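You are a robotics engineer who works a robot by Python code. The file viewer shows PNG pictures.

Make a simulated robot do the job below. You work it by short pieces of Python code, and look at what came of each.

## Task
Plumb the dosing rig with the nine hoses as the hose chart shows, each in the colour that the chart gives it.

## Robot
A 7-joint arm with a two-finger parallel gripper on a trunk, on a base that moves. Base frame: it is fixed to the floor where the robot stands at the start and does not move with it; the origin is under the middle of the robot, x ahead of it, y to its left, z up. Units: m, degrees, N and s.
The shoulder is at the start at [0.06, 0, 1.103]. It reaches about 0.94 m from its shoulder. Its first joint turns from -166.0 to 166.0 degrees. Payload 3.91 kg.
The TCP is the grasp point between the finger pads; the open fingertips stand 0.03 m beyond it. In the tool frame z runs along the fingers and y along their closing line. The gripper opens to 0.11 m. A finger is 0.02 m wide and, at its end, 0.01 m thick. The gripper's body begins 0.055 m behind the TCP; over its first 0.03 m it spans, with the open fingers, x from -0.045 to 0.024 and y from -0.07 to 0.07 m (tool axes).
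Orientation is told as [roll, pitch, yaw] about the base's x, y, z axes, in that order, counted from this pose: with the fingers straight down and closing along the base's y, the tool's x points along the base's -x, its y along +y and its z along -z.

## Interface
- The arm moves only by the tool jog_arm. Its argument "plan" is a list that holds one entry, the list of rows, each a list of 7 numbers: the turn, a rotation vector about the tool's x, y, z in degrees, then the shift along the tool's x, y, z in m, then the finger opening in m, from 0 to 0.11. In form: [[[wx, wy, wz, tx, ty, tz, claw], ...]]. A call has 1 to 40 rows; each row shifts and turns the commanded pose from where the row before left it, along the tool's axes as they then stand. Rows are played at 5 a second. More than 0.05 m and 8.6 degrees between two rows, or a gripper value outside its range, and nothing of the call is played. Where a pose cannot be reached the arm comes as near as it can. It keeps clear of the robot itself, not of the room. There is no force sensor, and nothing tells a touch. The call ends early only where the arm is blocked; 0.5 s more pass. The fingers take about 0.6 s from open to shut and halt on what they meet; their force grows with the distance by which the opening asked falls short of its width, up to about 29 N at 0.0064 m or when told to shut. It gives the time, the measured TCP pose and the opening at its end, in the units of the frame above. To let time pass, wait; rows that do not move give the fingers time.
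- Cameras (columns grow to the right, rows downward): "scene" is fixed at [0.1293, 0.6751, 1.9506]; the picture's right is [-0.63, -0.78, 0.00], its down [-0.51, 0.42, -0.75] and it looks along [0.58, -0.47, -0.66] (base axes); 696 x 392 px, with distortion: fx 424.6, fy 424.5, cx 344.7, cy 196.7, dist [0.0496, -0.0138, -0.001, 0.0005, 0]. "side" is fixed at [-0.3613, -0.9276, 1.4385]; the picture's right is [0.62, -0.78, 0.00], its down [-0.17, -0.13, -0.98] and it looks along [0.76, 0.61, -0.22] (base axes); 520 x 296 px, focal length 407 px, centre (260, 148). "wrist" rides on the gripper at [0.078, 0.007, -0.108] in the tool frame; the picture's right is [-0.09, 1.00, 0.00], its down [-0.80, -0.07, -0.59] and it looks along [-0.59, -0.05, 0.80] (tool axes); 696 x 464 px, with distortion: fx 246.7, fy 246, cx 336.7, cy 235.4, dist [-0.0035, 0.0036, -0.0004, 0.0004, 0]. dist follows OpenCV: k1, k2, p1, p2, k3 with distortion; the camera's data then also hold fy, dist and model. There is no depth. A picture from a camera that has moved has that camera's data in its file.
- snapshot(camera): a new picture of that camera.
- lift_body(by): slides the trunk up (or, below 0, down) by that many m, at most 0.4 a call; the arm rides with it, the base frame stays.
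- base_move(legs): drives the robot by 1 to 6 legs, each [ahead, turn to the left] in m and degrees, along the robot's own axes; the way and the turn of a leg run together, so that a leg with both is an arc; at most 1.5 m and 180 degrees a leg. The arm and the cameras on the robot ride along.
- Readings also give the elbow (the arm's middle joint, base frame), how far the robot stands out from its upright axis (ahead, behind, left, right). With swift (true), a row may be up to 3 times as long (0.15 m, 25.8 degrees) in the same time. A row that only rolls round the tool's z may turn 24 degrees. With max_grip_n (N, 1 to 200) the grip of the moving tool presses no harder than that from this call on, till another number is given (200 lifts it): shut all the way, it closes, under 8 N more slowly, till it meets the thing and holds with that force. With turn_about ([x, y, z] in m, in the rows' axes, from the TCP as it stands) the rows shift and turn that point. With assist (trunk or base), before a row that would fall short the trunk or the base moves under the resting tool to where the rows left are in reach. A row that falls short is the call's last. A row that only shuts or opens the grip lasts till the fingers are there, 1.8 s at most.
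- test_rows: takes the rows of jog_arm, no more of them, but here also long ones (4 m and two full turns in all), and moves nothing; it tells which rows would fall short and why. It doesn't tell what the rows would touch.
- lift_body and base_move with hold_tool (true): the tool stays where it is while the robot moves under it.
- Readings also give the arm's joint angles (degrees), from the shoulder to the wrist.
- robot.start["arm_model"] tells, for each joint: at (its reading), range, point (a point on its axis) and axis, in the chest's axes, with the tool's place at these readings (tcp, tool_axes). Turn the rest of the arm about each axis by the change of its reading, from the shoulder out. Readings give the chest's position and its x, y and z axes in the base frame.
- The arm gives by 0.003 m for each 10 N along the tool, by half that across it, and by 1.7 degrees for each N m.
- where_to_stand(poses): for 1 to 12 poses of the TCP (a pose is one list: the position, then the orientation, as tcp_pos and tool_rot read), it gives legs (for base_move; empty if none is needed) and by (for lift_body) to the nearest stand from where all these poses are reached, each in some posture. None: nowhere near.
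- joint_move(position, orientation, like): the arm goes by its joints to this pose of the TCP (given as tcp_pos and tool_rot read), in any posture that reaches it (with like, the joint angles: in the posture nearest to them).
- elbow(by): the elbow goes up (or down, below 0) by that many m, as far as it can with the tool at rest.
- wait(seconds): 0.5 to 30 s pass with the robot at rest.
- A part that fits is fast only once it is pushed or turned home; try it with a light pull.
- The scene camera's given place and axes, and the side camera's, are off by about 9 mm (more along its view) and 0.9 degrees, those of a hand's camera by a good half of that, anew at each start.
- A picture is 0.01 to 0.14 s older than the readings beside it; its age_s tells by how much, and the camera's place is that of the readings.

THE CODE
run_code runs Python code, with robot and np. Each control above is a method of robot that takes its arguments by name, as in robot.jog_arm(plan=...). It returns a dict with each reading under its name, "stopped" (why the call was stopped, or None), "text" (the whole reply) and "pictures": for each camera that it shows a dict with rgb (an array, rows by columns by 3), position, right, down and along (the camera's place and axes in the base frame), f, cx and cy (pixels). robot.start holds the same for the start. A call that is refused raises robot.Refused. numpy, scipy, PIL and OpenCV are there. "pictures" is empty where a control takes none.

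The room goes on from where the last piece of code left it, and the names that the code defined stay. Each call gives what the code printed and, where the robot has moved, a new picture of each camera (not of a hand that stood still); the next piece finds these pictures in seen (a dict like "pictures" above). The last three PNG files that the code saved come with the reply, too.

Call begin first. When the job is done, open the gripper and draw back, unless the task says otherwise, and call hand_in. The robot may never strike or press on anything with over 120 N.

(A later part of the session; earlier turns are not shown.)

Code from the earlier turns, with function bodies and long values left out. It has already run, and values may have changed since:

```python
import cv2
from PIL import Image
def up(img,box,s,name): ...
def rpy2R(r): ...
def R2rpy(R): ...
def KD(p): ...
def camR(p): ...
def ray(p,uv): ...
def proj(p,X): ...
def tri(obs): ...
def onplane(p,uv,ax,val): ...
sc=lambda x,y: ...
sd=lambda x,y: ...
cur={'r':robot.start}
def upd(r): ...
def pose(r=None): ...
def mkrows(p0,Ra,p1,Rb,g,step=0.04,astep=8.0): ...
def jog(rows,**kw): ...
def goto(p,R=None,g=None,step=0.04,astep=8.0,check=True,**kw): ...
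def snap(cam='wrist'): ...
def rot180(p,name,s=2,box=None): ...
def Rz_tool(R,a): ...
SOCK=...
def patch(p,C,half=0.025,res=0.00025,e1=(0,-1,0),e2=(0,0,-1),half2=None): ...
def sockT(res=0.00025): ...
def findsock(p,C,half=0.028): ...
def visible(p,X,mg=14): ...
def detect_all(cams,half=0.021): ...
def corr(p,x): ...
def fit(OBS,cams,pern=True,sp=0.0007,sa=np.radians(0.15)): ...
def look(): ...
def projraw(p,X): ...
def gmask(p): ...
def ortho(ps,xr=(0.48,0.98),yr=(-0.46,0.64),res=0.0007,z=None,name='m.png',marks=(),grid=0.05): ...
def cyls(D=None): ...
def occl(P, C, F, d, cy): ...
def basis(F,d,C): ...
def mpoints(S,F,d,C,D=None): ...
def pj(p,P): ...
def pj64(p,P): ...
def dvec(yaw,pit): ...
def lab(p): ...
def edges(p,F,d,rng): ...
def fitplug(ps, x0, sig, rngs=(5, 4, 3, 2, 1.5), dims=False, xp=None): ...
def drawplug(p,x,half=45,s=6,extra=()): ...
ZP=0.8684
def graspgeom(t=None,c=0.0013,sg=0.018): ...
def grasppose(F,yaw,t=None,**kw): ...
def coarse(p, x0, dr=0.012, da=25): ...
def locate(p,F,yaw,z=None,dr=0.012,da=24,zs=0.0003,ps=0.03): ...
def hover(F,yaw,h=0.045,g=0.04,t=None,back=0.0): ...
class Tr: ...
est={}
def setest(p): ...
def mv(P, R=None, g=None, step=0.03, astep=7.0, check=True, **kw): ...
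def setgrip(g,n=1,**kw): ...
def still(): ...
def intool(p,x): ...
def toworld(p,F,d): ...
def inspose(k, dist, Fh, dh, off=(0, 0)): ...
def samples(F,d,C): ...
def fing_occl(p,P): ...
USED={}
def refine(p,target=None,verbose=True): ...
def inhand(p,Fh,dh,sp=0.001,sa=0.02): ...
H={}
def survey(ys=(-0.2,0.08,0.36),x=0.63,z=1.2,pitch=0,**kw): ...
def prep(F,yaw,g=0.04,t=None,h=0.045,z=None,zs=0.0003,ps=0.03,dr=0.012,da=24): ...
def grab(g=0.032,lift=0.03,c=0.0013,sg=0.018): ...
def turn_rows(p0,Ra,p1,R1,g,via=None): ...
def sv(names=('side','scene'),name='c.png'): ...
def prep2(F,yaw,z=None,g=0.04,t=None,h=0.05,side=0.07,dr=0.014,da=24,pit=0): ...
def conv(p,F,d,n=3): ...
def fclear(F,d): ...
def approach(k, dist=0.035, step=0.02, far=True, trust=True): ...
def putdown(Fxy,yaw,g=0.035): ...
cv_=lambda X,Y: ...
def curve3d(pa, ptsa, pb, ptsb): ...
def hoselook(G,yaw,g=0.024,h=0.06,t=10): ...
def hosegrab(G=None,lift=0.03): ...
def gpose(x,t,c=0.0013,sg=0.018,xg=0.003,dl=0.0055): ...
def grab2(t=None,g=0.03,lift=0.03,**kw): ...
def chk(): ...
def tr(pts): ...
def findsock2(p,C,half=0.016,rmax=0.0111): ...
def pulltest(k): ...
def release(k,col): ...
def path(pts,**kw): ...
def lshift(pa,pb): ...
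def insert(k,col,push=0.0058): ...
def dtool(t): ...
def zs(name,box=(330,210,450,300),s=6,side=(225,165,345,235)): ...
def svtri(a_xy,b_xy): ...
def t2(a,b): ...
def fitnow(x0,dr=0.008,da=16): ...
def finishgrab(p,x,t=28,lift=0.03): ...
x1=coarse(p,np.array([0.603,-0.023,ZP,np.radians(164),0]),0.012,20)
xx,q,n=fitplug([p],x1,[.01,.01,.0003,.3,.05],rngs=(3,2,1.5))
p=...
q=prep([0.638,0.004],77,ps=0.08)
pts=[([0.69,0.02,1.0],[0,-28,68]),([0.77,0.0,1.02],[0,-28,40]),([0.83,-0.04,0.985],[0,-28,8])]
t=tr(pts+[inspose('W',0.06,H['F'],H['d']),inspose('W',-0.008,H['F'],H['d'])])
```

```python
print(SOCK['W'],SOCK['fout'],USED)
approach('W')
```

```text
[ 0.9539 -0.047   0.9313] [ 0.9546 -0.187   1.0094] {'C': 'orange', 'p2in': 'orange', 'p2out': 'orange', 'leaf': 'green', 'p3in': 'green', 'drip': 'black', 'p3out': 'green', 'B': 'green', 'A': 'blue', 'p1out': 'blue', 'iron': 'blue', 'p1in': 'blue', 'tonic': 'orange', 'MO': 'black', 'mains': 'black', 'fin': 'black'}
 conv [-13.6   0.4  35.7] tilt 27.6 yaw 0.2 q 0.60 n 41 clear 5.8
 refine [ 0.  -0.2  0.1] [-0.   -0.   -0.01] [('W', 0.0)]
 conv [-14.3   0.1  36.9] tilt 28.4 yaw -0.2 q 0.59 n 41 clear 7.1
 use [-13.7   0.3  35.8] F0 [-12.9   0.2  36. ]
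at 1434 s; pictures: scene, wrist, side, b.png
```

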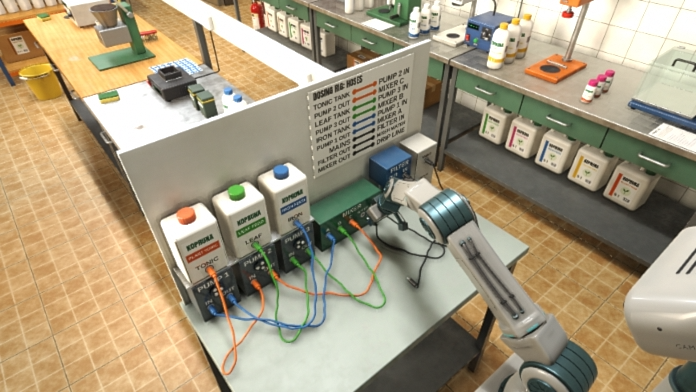

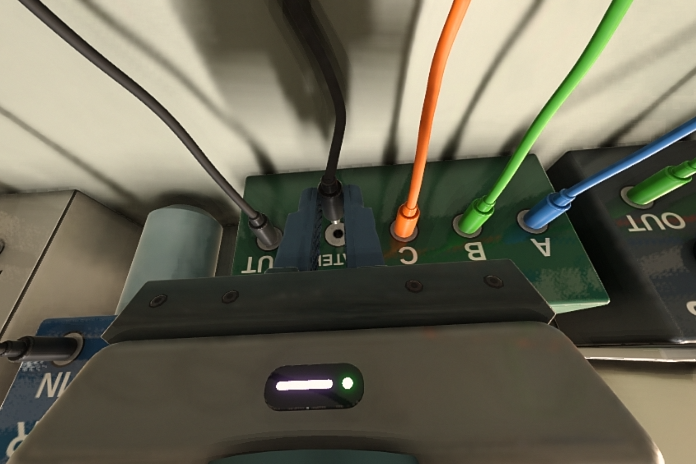

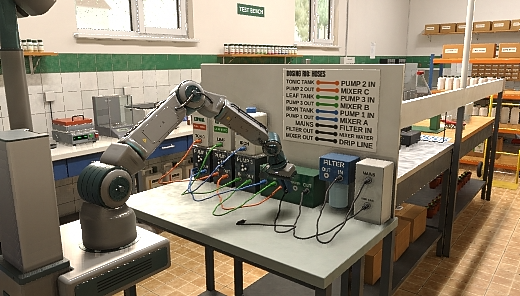

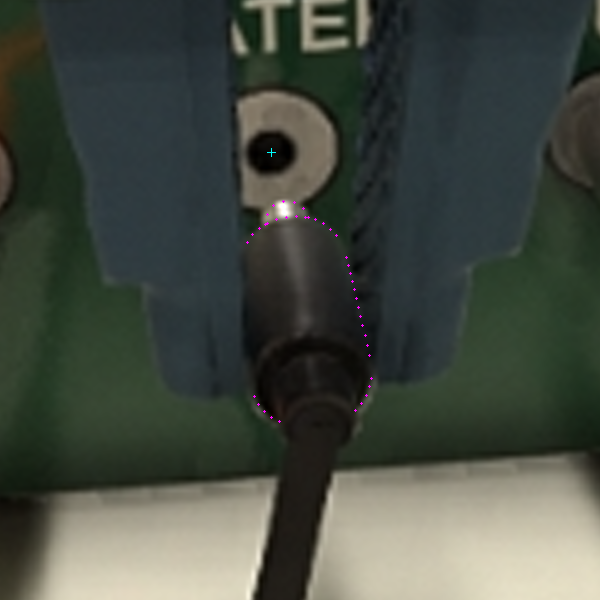

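```python
H['F1']=np.array([-0.0132,0.0003,0.0358]);H['d1']=dtool(28.0)
ok=insert('W','black')
```

```text
refine [-0.2 -0.2 -0.3] [-0.    0.01 -0.  ] [('W', 0.01)]
 inhand [-13.6   0.3  35.7] tilt 28.5 yaw 0.1 q 0.52 n 41
no sockets seen
  cmd 6.0 face [-6.1  0.   0.4] [ 0.1 -1.7] q 0.40 [-0.1 -0.  -0. ]
no sockets seen
  cmd -5.8 face [ 1.4 -0.9  0.2] [ 0.  -1.1] q 0.43 [-0.2 -0.1 -0.1]
no sockets seen
  cmd 2.4 face [2.  0.4 0.9] [ 0.1 -0.2] q 0.44 [-0.2 -0.1 -0.1]
  label shift (np.float64(-0.5), np.float64(0.0), 0.9822227954864502)
no sockets seen
  released: face [ 1.5  0.4 -0. ] [-0.4 -2.2] q 0.49
insert W True
at 1443 s; pictures: scene, wrist, side, c.png
```

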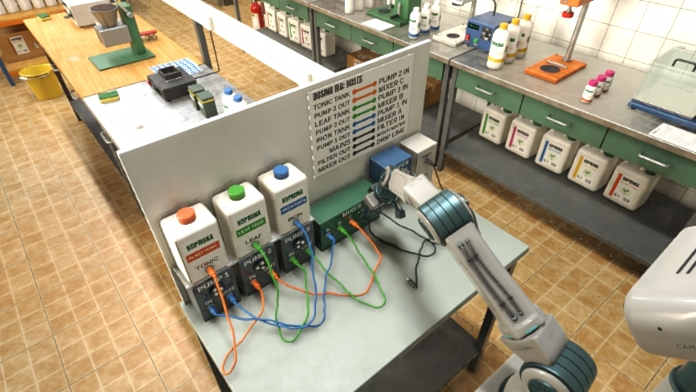

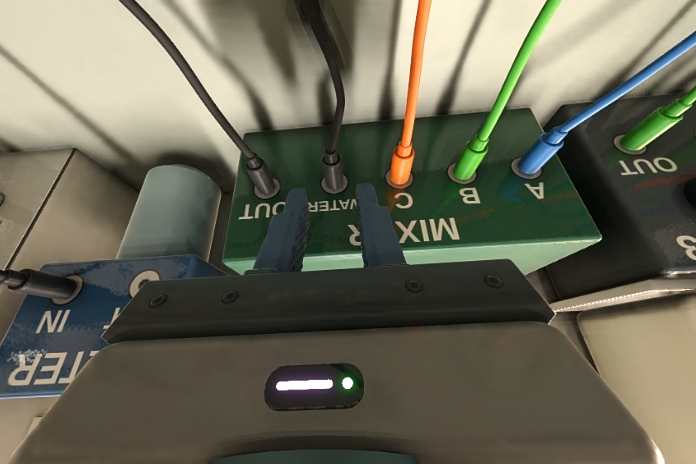

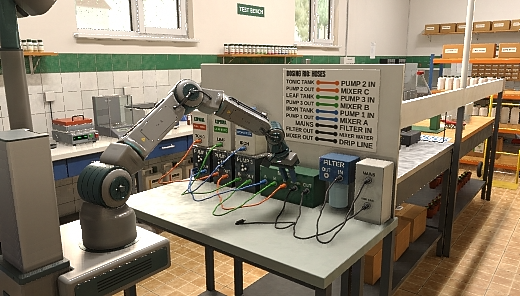

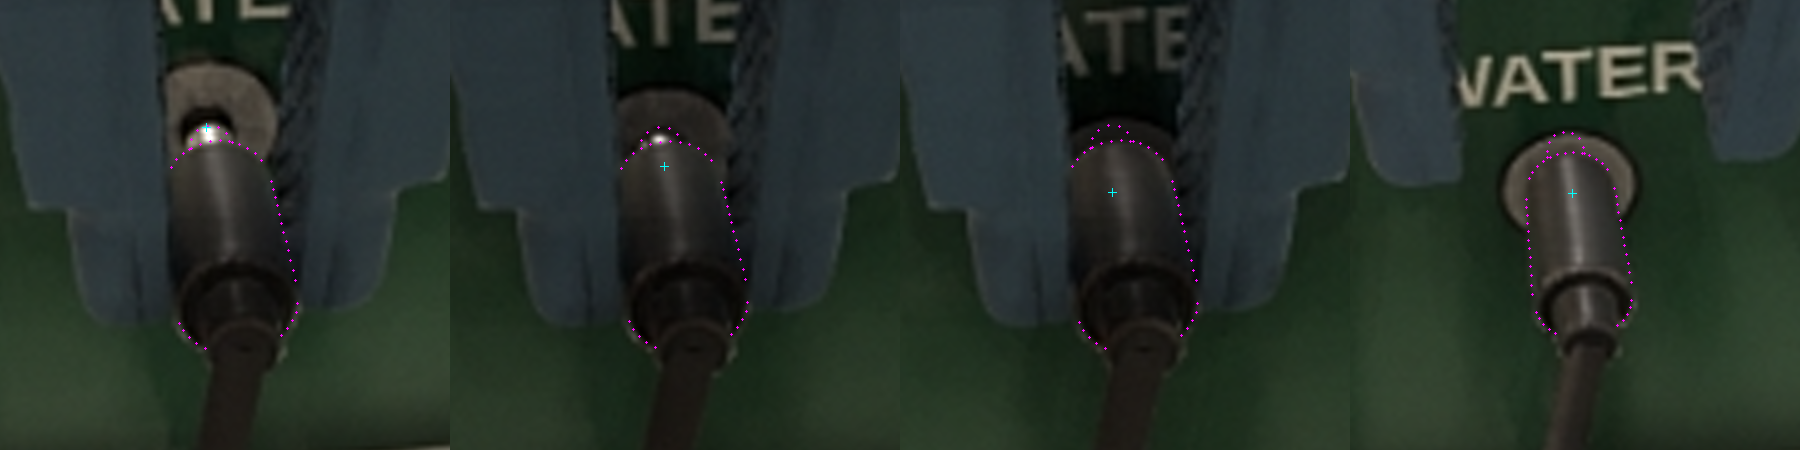

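```python
mv([0.82,-0.047,1.06],step=0.025)
goto([0.70,-0.08,1.05],[0,-5,0],0.04)
pA=still();setest(pA)
ortho([pA],(0.55,0.95),(-0.32,0.12),0.0005,name='m.png')
```

```text
at 1446 s; pictures: scene, wrist, side, m.png
```

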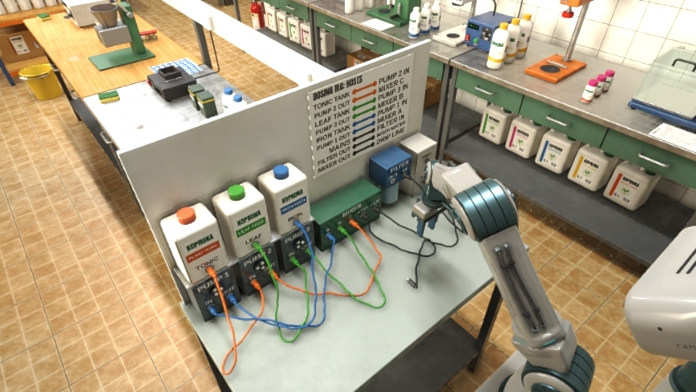

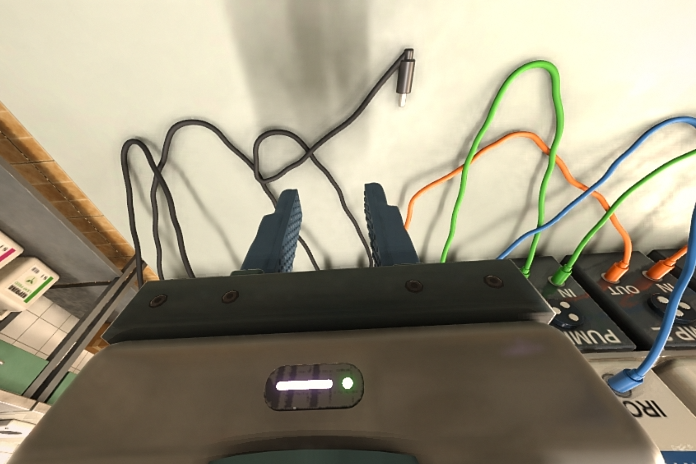

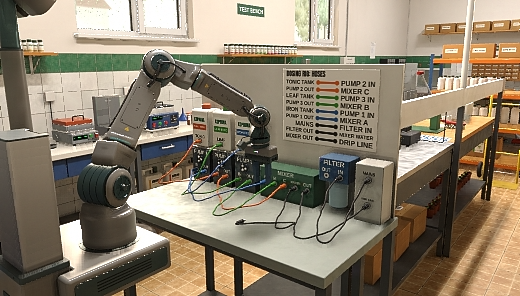

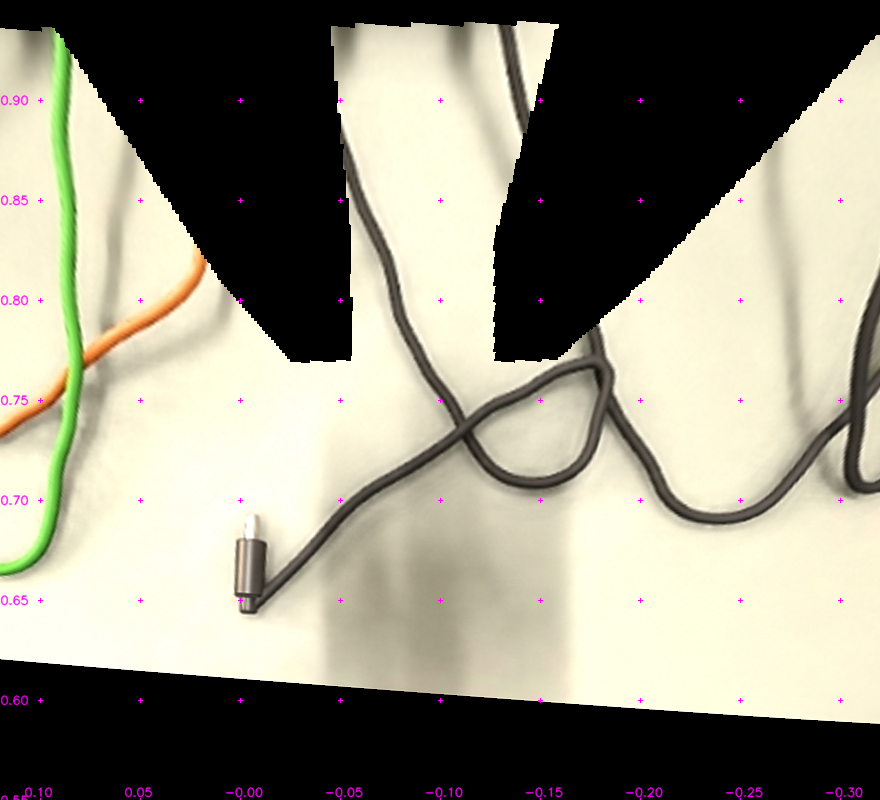

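```python
goto([0.715,-0.022,0.95],[0,0,0],0.0)
pA=still();setest(pA)
xx,q,n=locate(pA,[0.68,-0.005],0,zs=0.0003,ps=0.05,dr=0.012,da=24);print(xx,q,n,est['P'])
ortho([pA],(0.60,0.80),(-0.15,0.08),0.00025,name='m.png',grid=0.02)
```

```text
[ 0.6807 -0.0047  0.8684 -0.0439 -0.0204] 0.7525410652160645 54 [ 0.7152 -0.024   0.9497]
at 1448 s; pictures: scene, wrist, side, m.png
```

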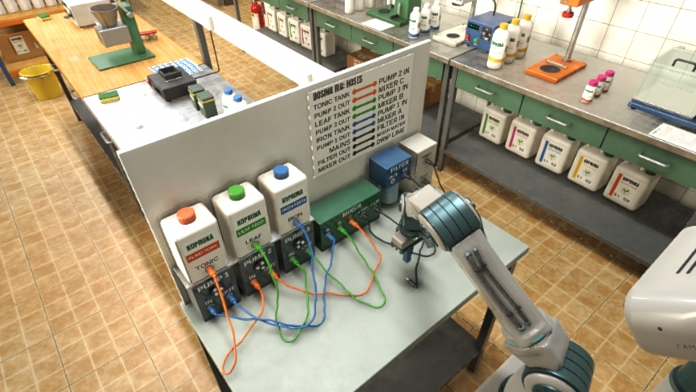

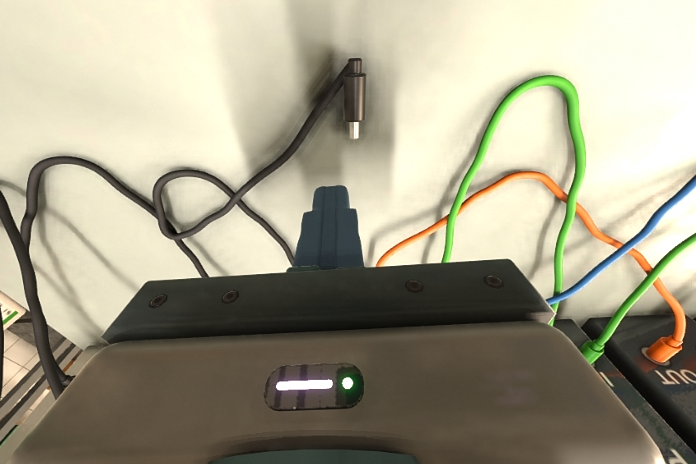

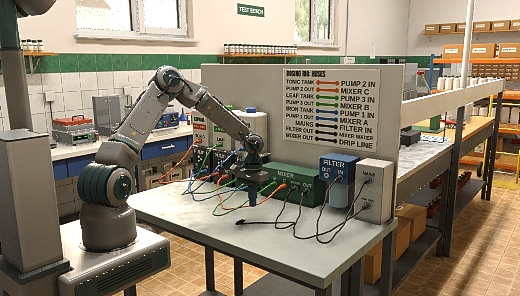

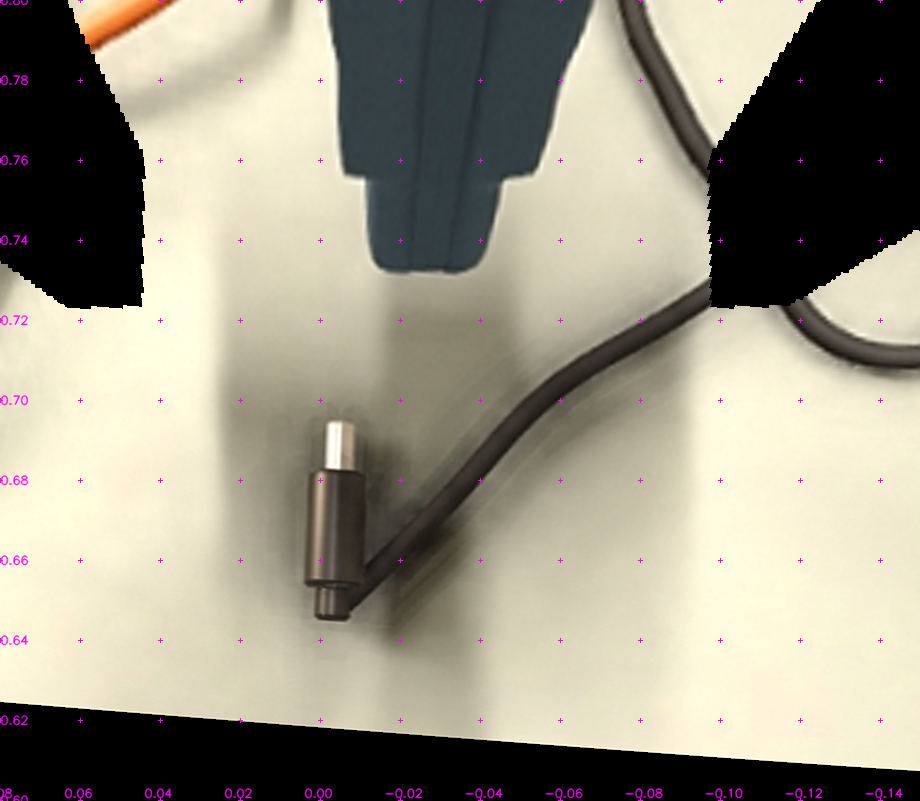

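```python
R0=[0,0,0]
path([([0.706,-0.023,0.915],R0),([0.706,-0.023,0.8945],R0),([0.692,-0.021,0.8945],R0),([0.690,-0.005,0.8945],R0),([0.686,0.010,0.8945],R0),([0.678,0.024,0.8945],R0),([0.668,0.034,0.8945],R0),([0.672,0.030,0.8945],R0),([0.68,0.026,0.94],R0),([0.70,0.0,0.96],R0)],step=0.006)
pA=still();setest(pA)
ortho([pA],(0.58,0.78),(-0.13,0.10),0.00025,name='m.png',grid=0.02)
```

```text
Traceback (most recent call last):
  File "code179", line 2, in <module>
    path([([0.706,-0.023,0.915],R0),([0.706,-0.023,0.8945],R0),([0.692,-0.021,0.8945],R0),([0.690,-0.005,0.8945],R0),([0.686,0.010,0.8945],R0),([0.678,0.024,0.8945],R0),([0.668,0.034,0.8945],R0),([0.672,0.030,0.8945],R0),([0.68,0.026,0.94],R0),([0.70,0.0,0.96],R0)],step=0.006)
    ~~~~^^^^^^^^^^^^^^^^^^^^^^^^^^^^^^^^^^^^^^^^^^^^^^^^^^^^^^^^^^^^^^^^^^^^^^^^^^^^^^^^^^^^^^^^^^^^^^^^^^^^^^^^^^^^^^^^^^^^^^^^^^^^^^^^^^^^^^^^^^^^^^^^^^^^^^^^^^^^^^^^^^^^^^^^^^^^^^^^^^^^^^^^^^^^^^^^^^^^^^^^^^^^^^^^^^^^^^^^^^^^^^^^^^^^^^^^^^^^^^^^^^^^^^^^^^^^^^^^^^^^^^^^^^^^^
  File "code72", line 4, in path
    _path(pts,**kw)
    ~~~~~^^^^^^^^^^
  File "code28", line 7, in path
    rows+=mkrows(P0,Ra,np.array(P,float),R,grip['g'],step,astep);P0,Ra=np.array(P,float),R
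          ~~~~~~^^^^^^^^^^^^^^^^^^^^^^^^^^^^^^^^^^^^^^^^^^^^^^^^
  File "code3", line 12, in mkrows
    rv=Rot.from_matrix(Ra.T@Rb).as_rotvec()
       ~~~~~~~~~~~~~~~^^^^^^^^^
ValueError: Expected `matrix` to have shape (3, 3) or (N, 3, 3), got (3,)
at 1448 s; pictures: none, as the robot has not moved
```

```python
R0=np.diag([-1.,1,-1])
print(rpy2R([0,0,0]),est['R'],pA['Rt'])
```

```text
[[-1.  0.  0.]
 [ 0.  1.  0.]
 [ 0.  0. -1.]] [[-1.     -0.0037  0.003 ]
 [-0.0037  1.      0.0051]
 [-0.0031  0.0051 -1.    ]] [[-1.     -0.0037  0.003 ]
 [-0.0037  1.      0.0051]
 [-0.0031  0.0051 -1.    ]]
at 1448 s; pictures: none, as the robot has not moved
```

```python
o_=[0,0,0]
path([([0.706,-0.023,0.915],o_),([0.706,-0.023,0.8945],o_),([0.692,-0.021,0.8945],o_),([0.690,-0.005,0.8945],o_),([0.686,0.010,0.8945],o_),([0.678,0.024,0.8945],o_),([0.668,0.034,0.8945],o_),([0.672,0.030,0.8945],o_),([0.68,0.026,0.94],o_),([0.70,0.0,0.96],o_)],step=0.006)
pA=still();setest(pA)
ortho([pA],(0.58,0.78),(-0.13,0.10),0.00025,name='m.png',grid=0.02)
```

```text
at 1457 s; pictures: scene, wrist, side, m.png
```

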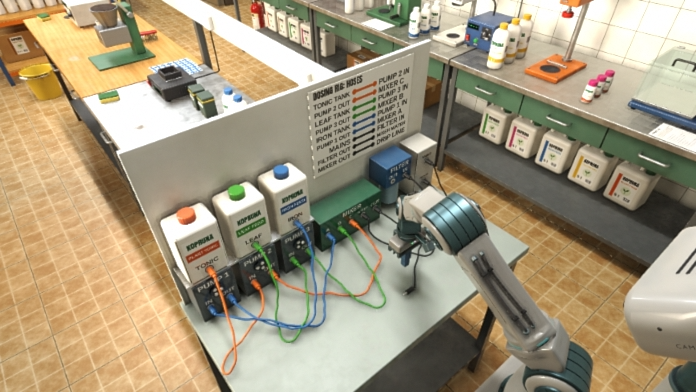

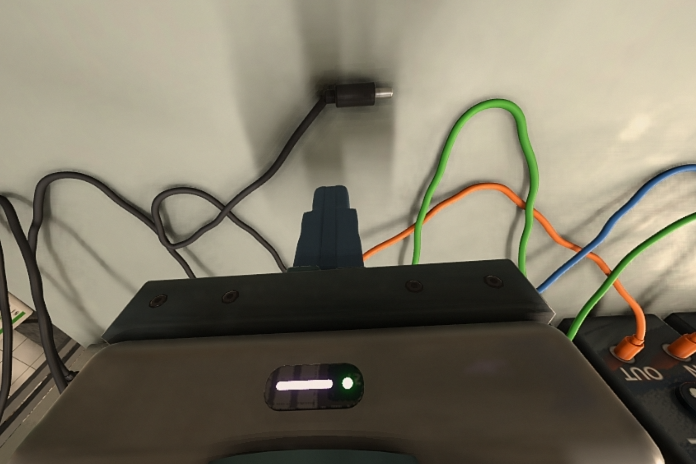

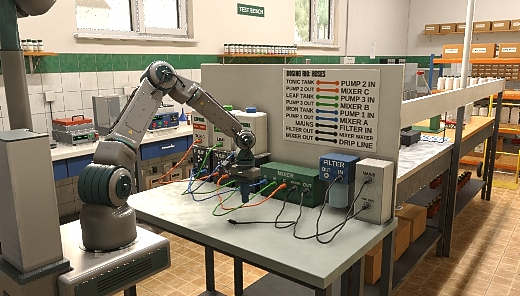

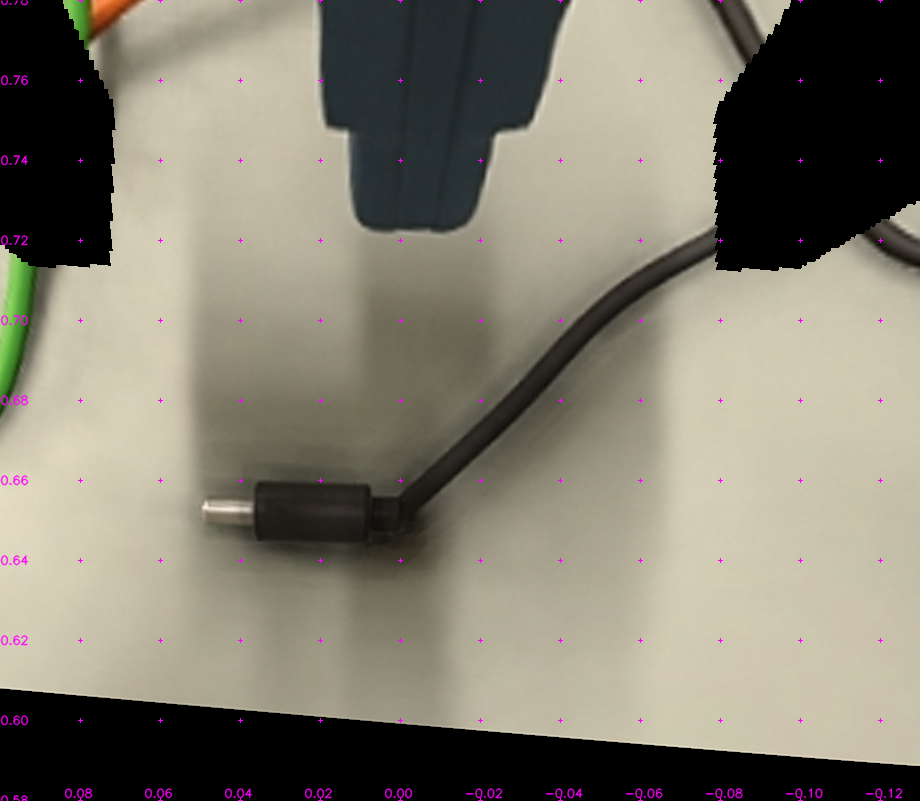

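```python
q=prep([0.651,0.036],89,ps=0.08)
```

```text
plug [0.6498 0.0341 0.8683] [88.3884 -1.0512] q 0.82 n 58 [10.8, 35.4, -12.3, 112.1, 43.2, 53.1, -143.0]
at 1462 s; pictures: scene, wrist, side, a.png
```

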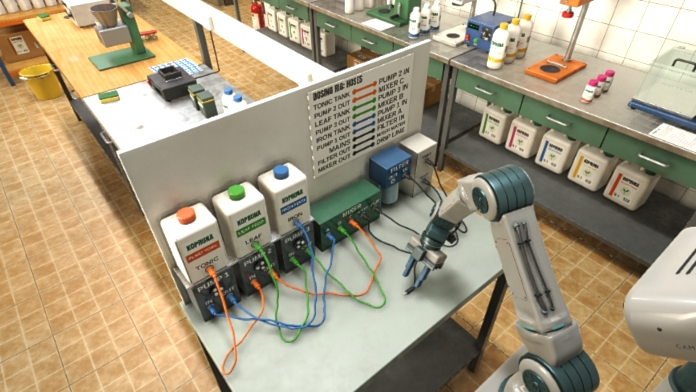

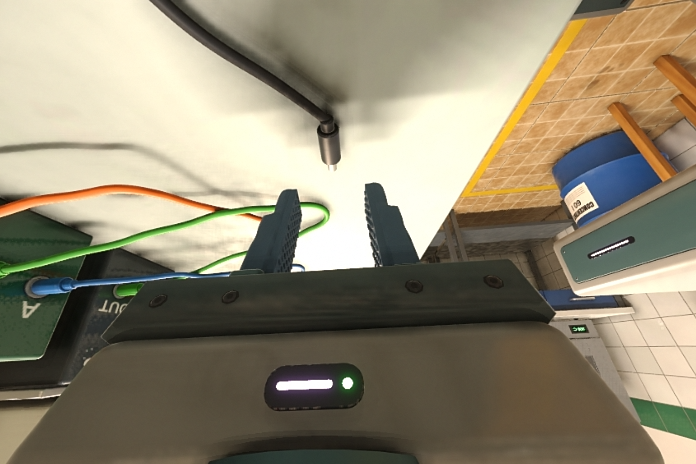

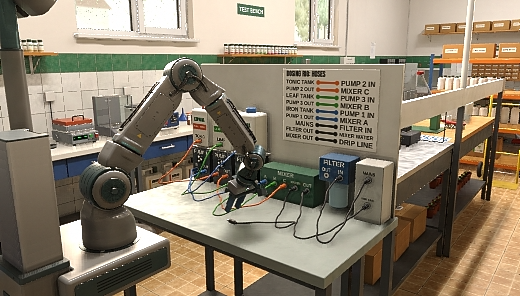

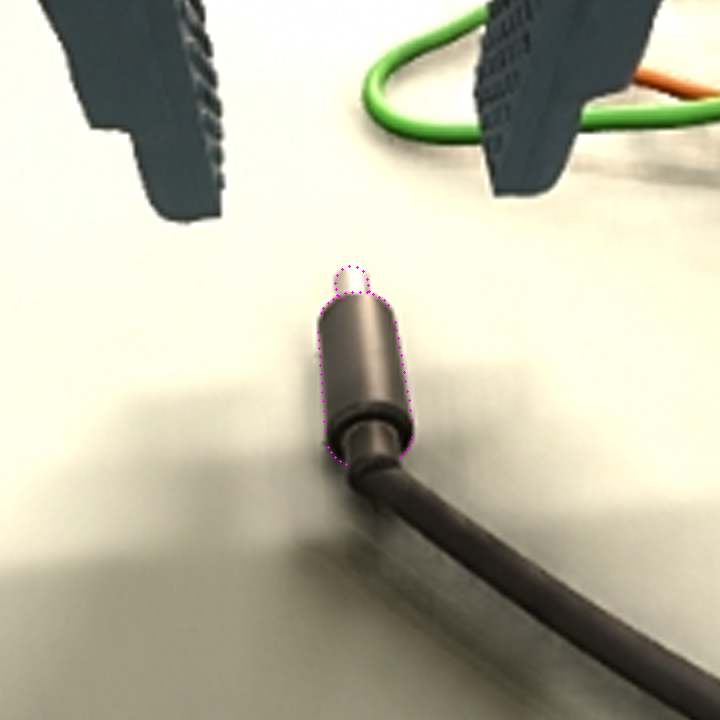

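```python
print(grab()); print(est['P'])
```

```text
before closing [-12.9  -0.6  35.1] [-0.8806  0.001   0.4738] q 0.87
 inhand [-13.5   0.4  34.5] tilt 27.4 yaw 0.1 q 0.57 n 41
 gap 0.0136 0.0136
True
[0.6504 0.0071 0.9235]
at 1467 s; pictures: scene, wrist, side, b.png
```

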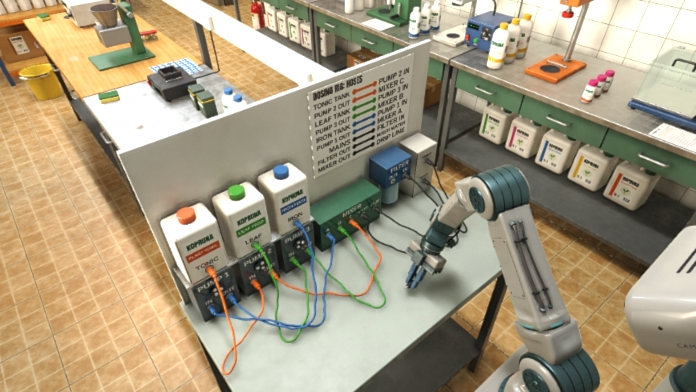

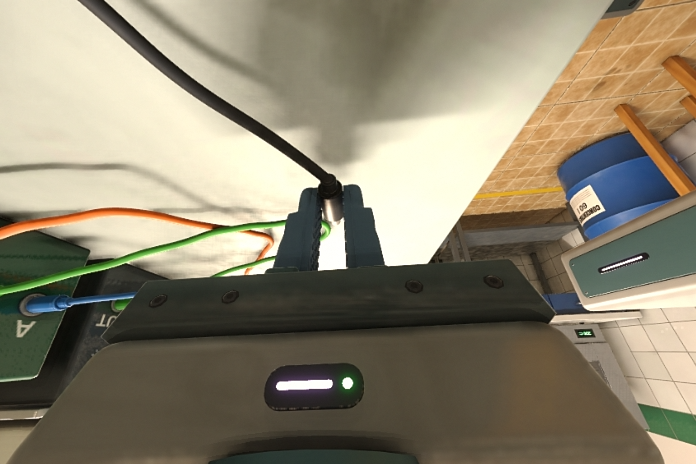

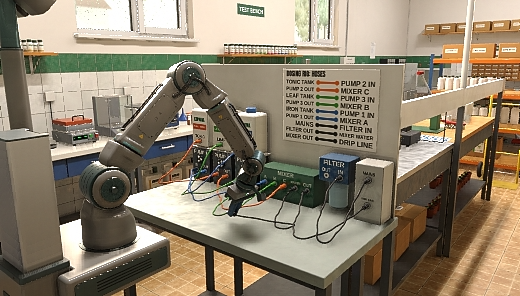

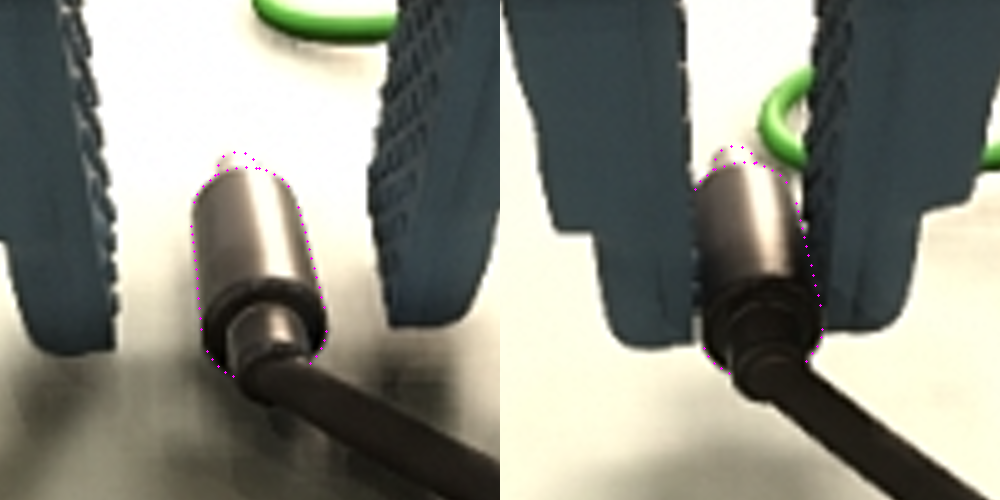

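```python
pts=[([0.67,-0.03,0.99],[0,-28,70]),([0.72,-0.12,1.06],[0,-28,35]),([0.77,-0.21,1.09],[0,-28,0]),([0.83,-0.195,1.07],[0,-28,0])]
print(tr(pts))
P,R=inspose('fout',-0.008,H['F'],H['d']);print(P, tr(pts+[(P,R)]))
path(pts,step=0.02)
sv()
```

```text
every row is in reach
[ 0.9347 -0.1875  1.0338] every row is in reach
at 1472 s; pictures: scene, wrist, side, c.png
```

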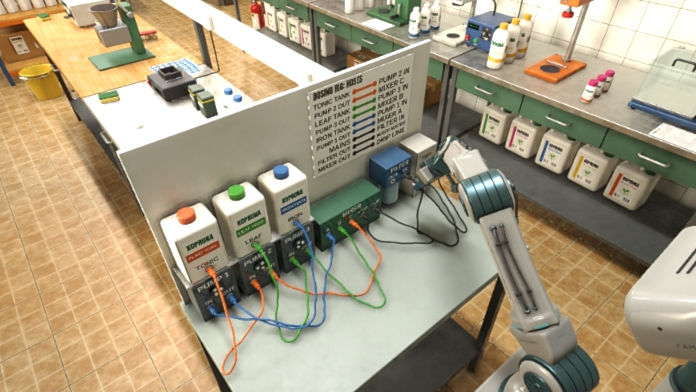

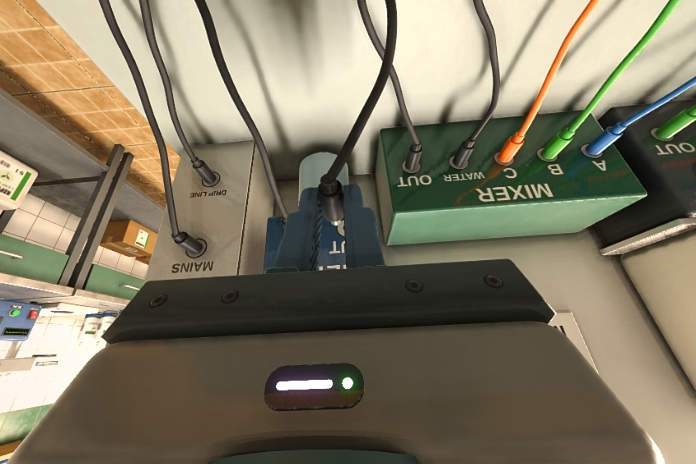

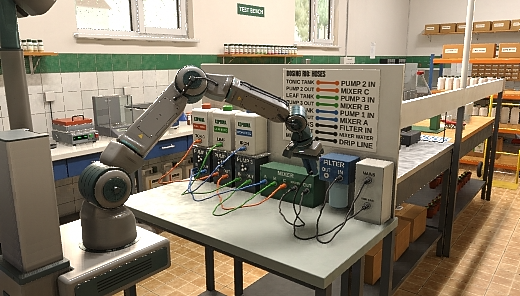

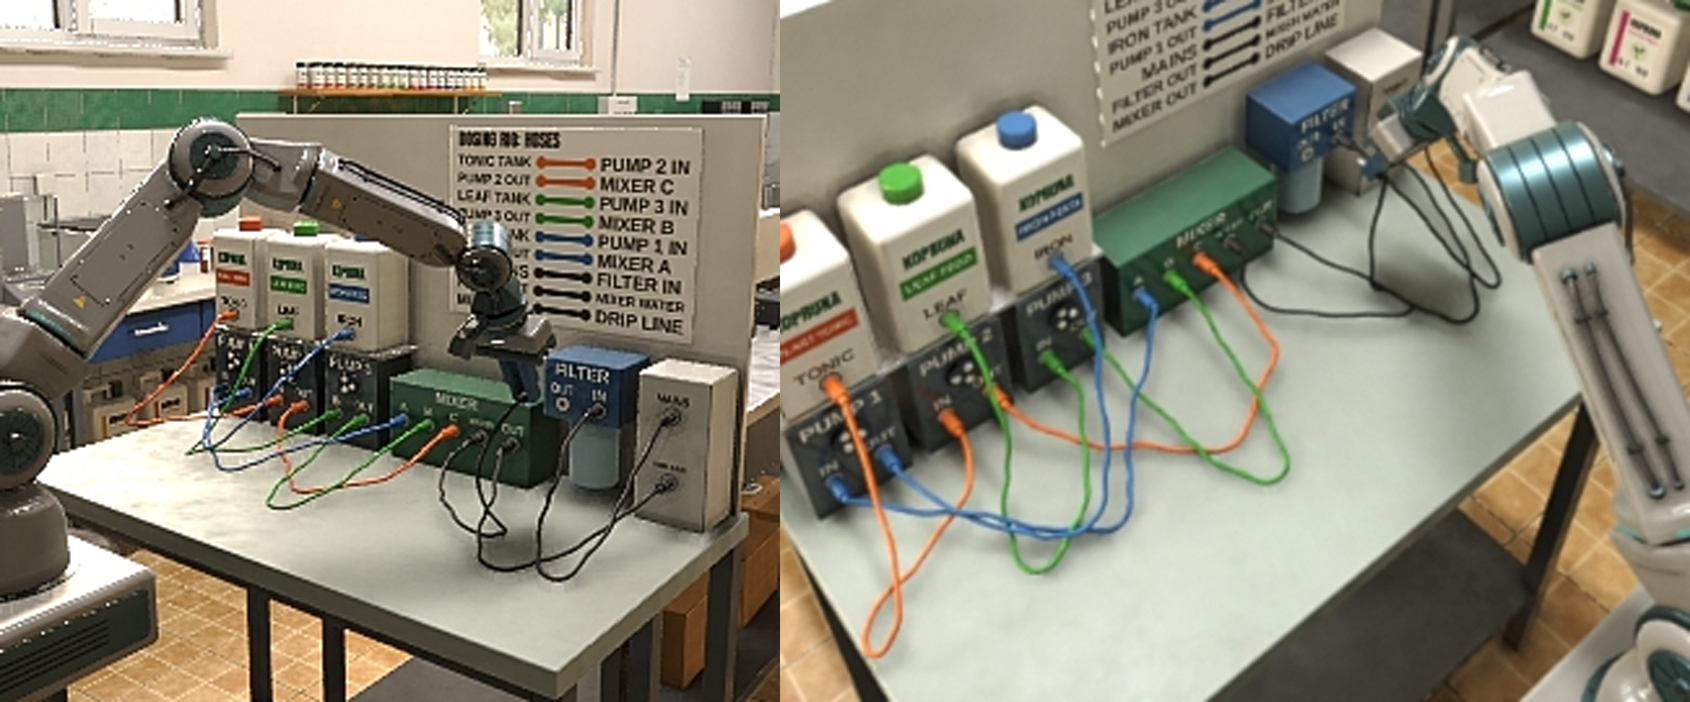

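```python
approach('fout'); print(cur['r']['joint angles'])
```

```text
conv [-14.1   0.6  35.5] tilt 26.8 yaw 0.7 q 0.65 n 41 clear 6.2
 refine [-0.1 -0.2 -0.2] [-0.    0.01 -0.01] [('fout', 0.01)]
 conv [-13.9   0.6  35.2] tilt 27.2 yaw 0.7 q 0.55 n 40 clear 5.8
 use [-13.8   0.6  34.9] F0 [-12.9   0.2  35.1]
[6.4, 53.4, -35.3, 65.1, 51.8, 50.9, -51.3]
at 1475 s; pictures: scene, wrist, side, b.png
```

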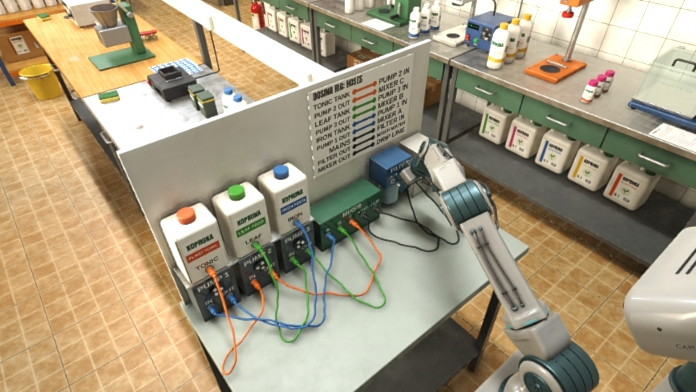

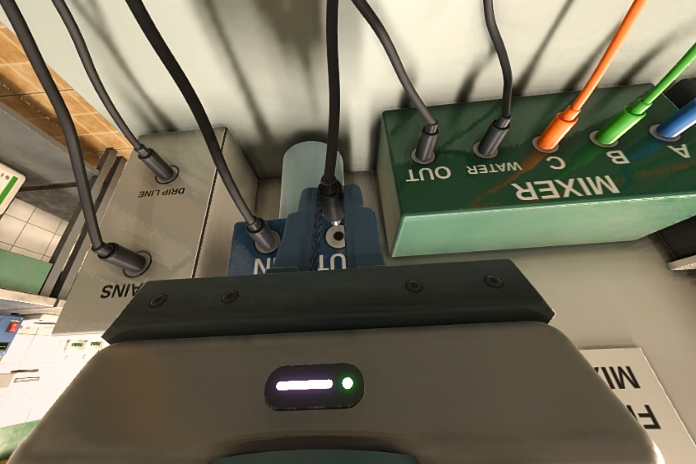

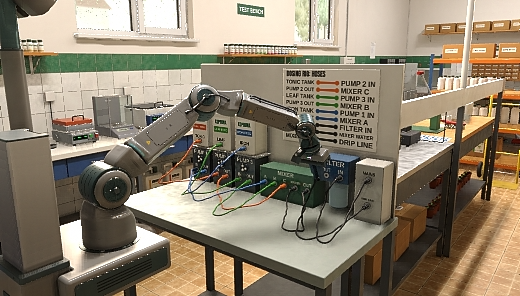

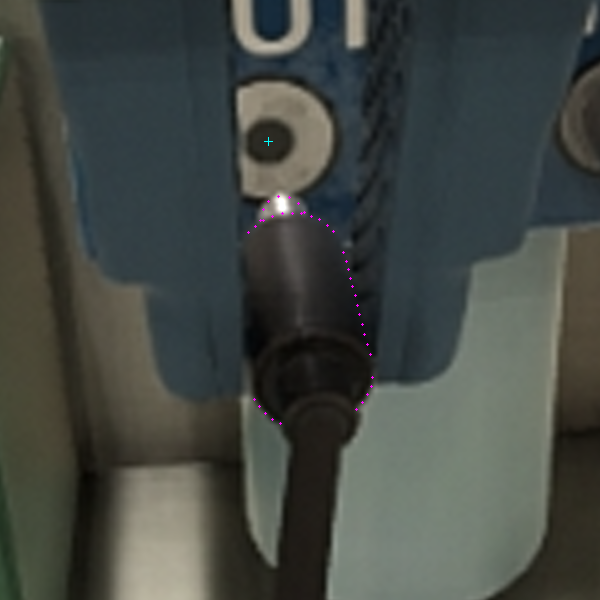

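```python
H['F1']=np.array([-0.0134,0.0005,0.0347]);H['d1']=dtool(27.5)
ok=insert('fout','black')
```

```text
refine [-0.1 -1.4 -0.1] [-0.02  0.   -0.03] [('fout', 0.03)]
 inhand [-13.6   0.4  34.6] tilt 27.1 yaw 0.1 q 0.58 n 41
no sockets seen
  cmd 6.0 face [-8.9  1.4 -0.7] [ 0.7 -1. ] q 0.46 [ 0.1 -0.   0. ]
no sockets seen
  cmd -5.8 face [ 1.4  0.3 -1.1] [ 0.5 -0.4] q 0.49 [-0.1 -0.1 -0.1]
no sockets seen
  cmd 2.4 face [ 1.1  0.9 -1. ] [0.2 0.3] q 0.51 [-0.1 -0.1 -0.1]
  label shift (np.float64(-0.5), np.float64(0.25), 0.9870432019233704)
no sockets seen
  released: face [-1.3  0.6 -0. ] [ 0.2 -1.9] q 0.56
insert fout True
at 1484 s; pictures: scene, wrist, side, c.png
```

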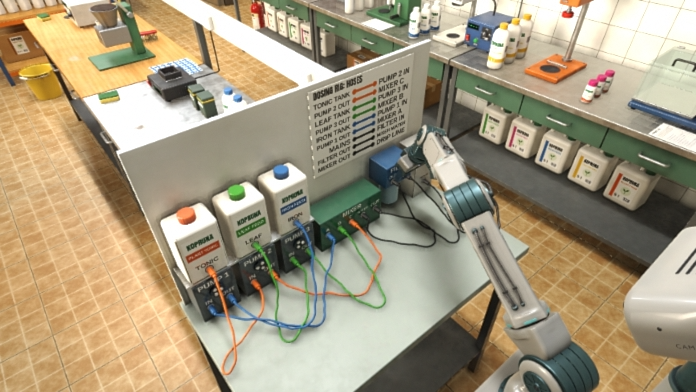

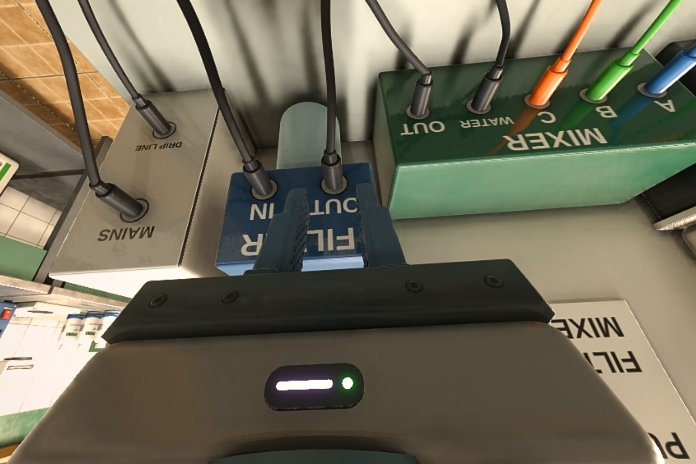

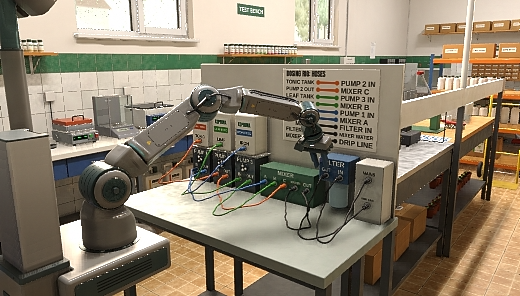

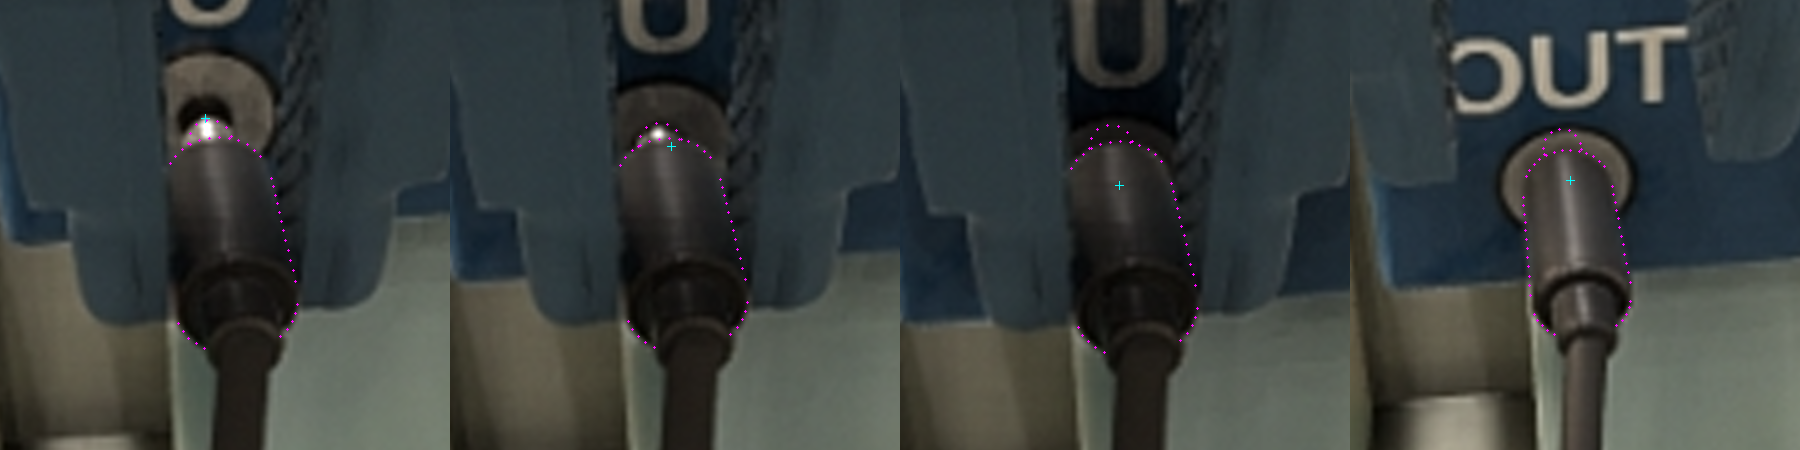

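```python
for k,v in SOCK.items(): print(k,v,USED.get(k))
mv([0.83,-0.187,1.12],step=0.025)
goto([0.83,-0.187,1.12],[0,-20,0],0.11)
FIN=[]
for y,z in ((-0.25,1.12),(-0.10,1.10),(0.03,1.10)):
    goto([0.85,y,z],[0,-20,0],0.11);FIN.append(still())
Image.fromarray(np.hstack([p['rgb'][::-1,::-1] for p in FIN])).save('a.png')
```

```text
tonic [0.9507 0.5016 1.0611] orange
leaf [0.9518 0.3614 1.061 ] green
iron [0.9521 0.2211 1.0612] blue
p1in [0.9514 0.5317 0.9156] blue
p1out [0.9518 0.4716 0.9157] blue
p2in [0.9521 0.3914 0.9158] orange
p2out [0.9522 0.3311 0.9159] orange
p3in [0.9525 0.2512 0.916 ] green
p3out [0.9528 0.1911 0.9161] green
A [0.9532 0.1061 0.9312] blue
B [0.9534 0.0561 0.9312] green
C [0.9537 0.0061 0.9312] orange
W [ 0.9539 -0.047   0.9313] black
MO [ 0.9542 -0.1039  0.9313] black
fout [ 0.9546 -0.187   1.0094] black
fin [ 0.9549 -0.2461  1.0095] black
mains [ 0.9555 -0.3562  1.0216] black
drip [ 0.9557 -0.3564  0.9263] black
at 1492 s; pictures: scene, wrist, side
```

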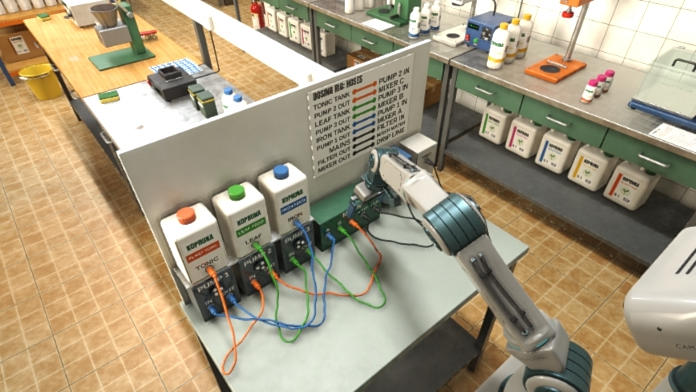

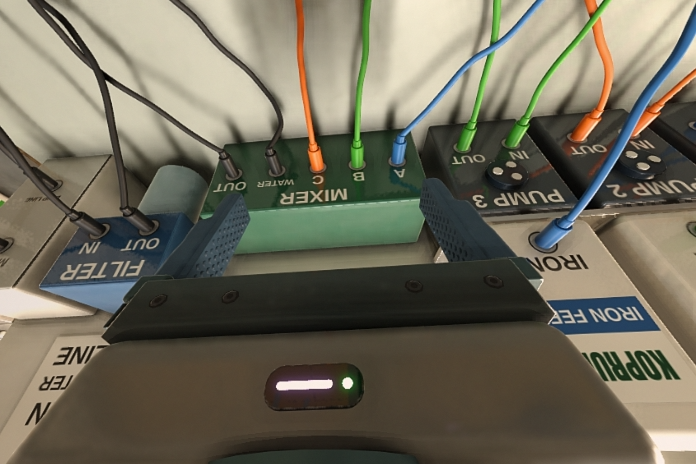

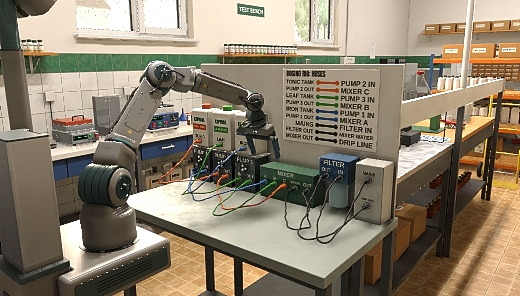

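```python
goto([0.84,0.03,1.15],[0,-20,0],0.11)
for y,z in ((0.16,1.15),(0.29,1.15),(0.43,1.15)):
    try:
        goto([0.84,y,z],[0,-20,0],0.11);FIN.append(still())
    except RuntimeError as e: print(y,e)
def cropat(p,P,h=26,s=5):
    u,v,d=projraw(p,np.array([[P]]));u=float(u.ravel()[0]);v=float(v.ravel()[0])
    im=cv2.getRectSubPix(p['rgb'],(2*h,2*h),(u,v))
    return cv2.resize(im[::-1,::-1],None,fx=s,fy=s,interpolation=cv2.INTER_CUBIC),u,v
tiles=[]
for k,S in SOCK.items():
    best=None
    for p in FIN:
        P=S+[-0.012,0,0];u,v,d=projraw(p,np.array([[P]]));u=float(u.ravel()[0]);v=float(v.ravel()[0])
        if not(25<u<670 and 20<v<262) or d.ravel()[0]<0.05: continue
        if gmask(p)[int(v)+6,int(u)]>0: continue
        dist=np.linalg.norm(P-p['position'])
        if best is None or dist<best[0]: best=(dist,p,P)
    if best is None: tiles.append(np.zeros((260,260,3),np.uint8));print('none',k);continue
    im=np.ascontiguousarray(cropat(best[1],best[2])[0]);cv2.putText(im,k,(4,18),0,0.6,(255,0,255),2);tiles.append(im)
Image.fromarray(np.vstack([np.hstack(tiles[i:i+6]) for i in (0,6,12)])).save('b.png')
```

```text
at 1498 s; pictures: scene, wrist, side, b.png
```

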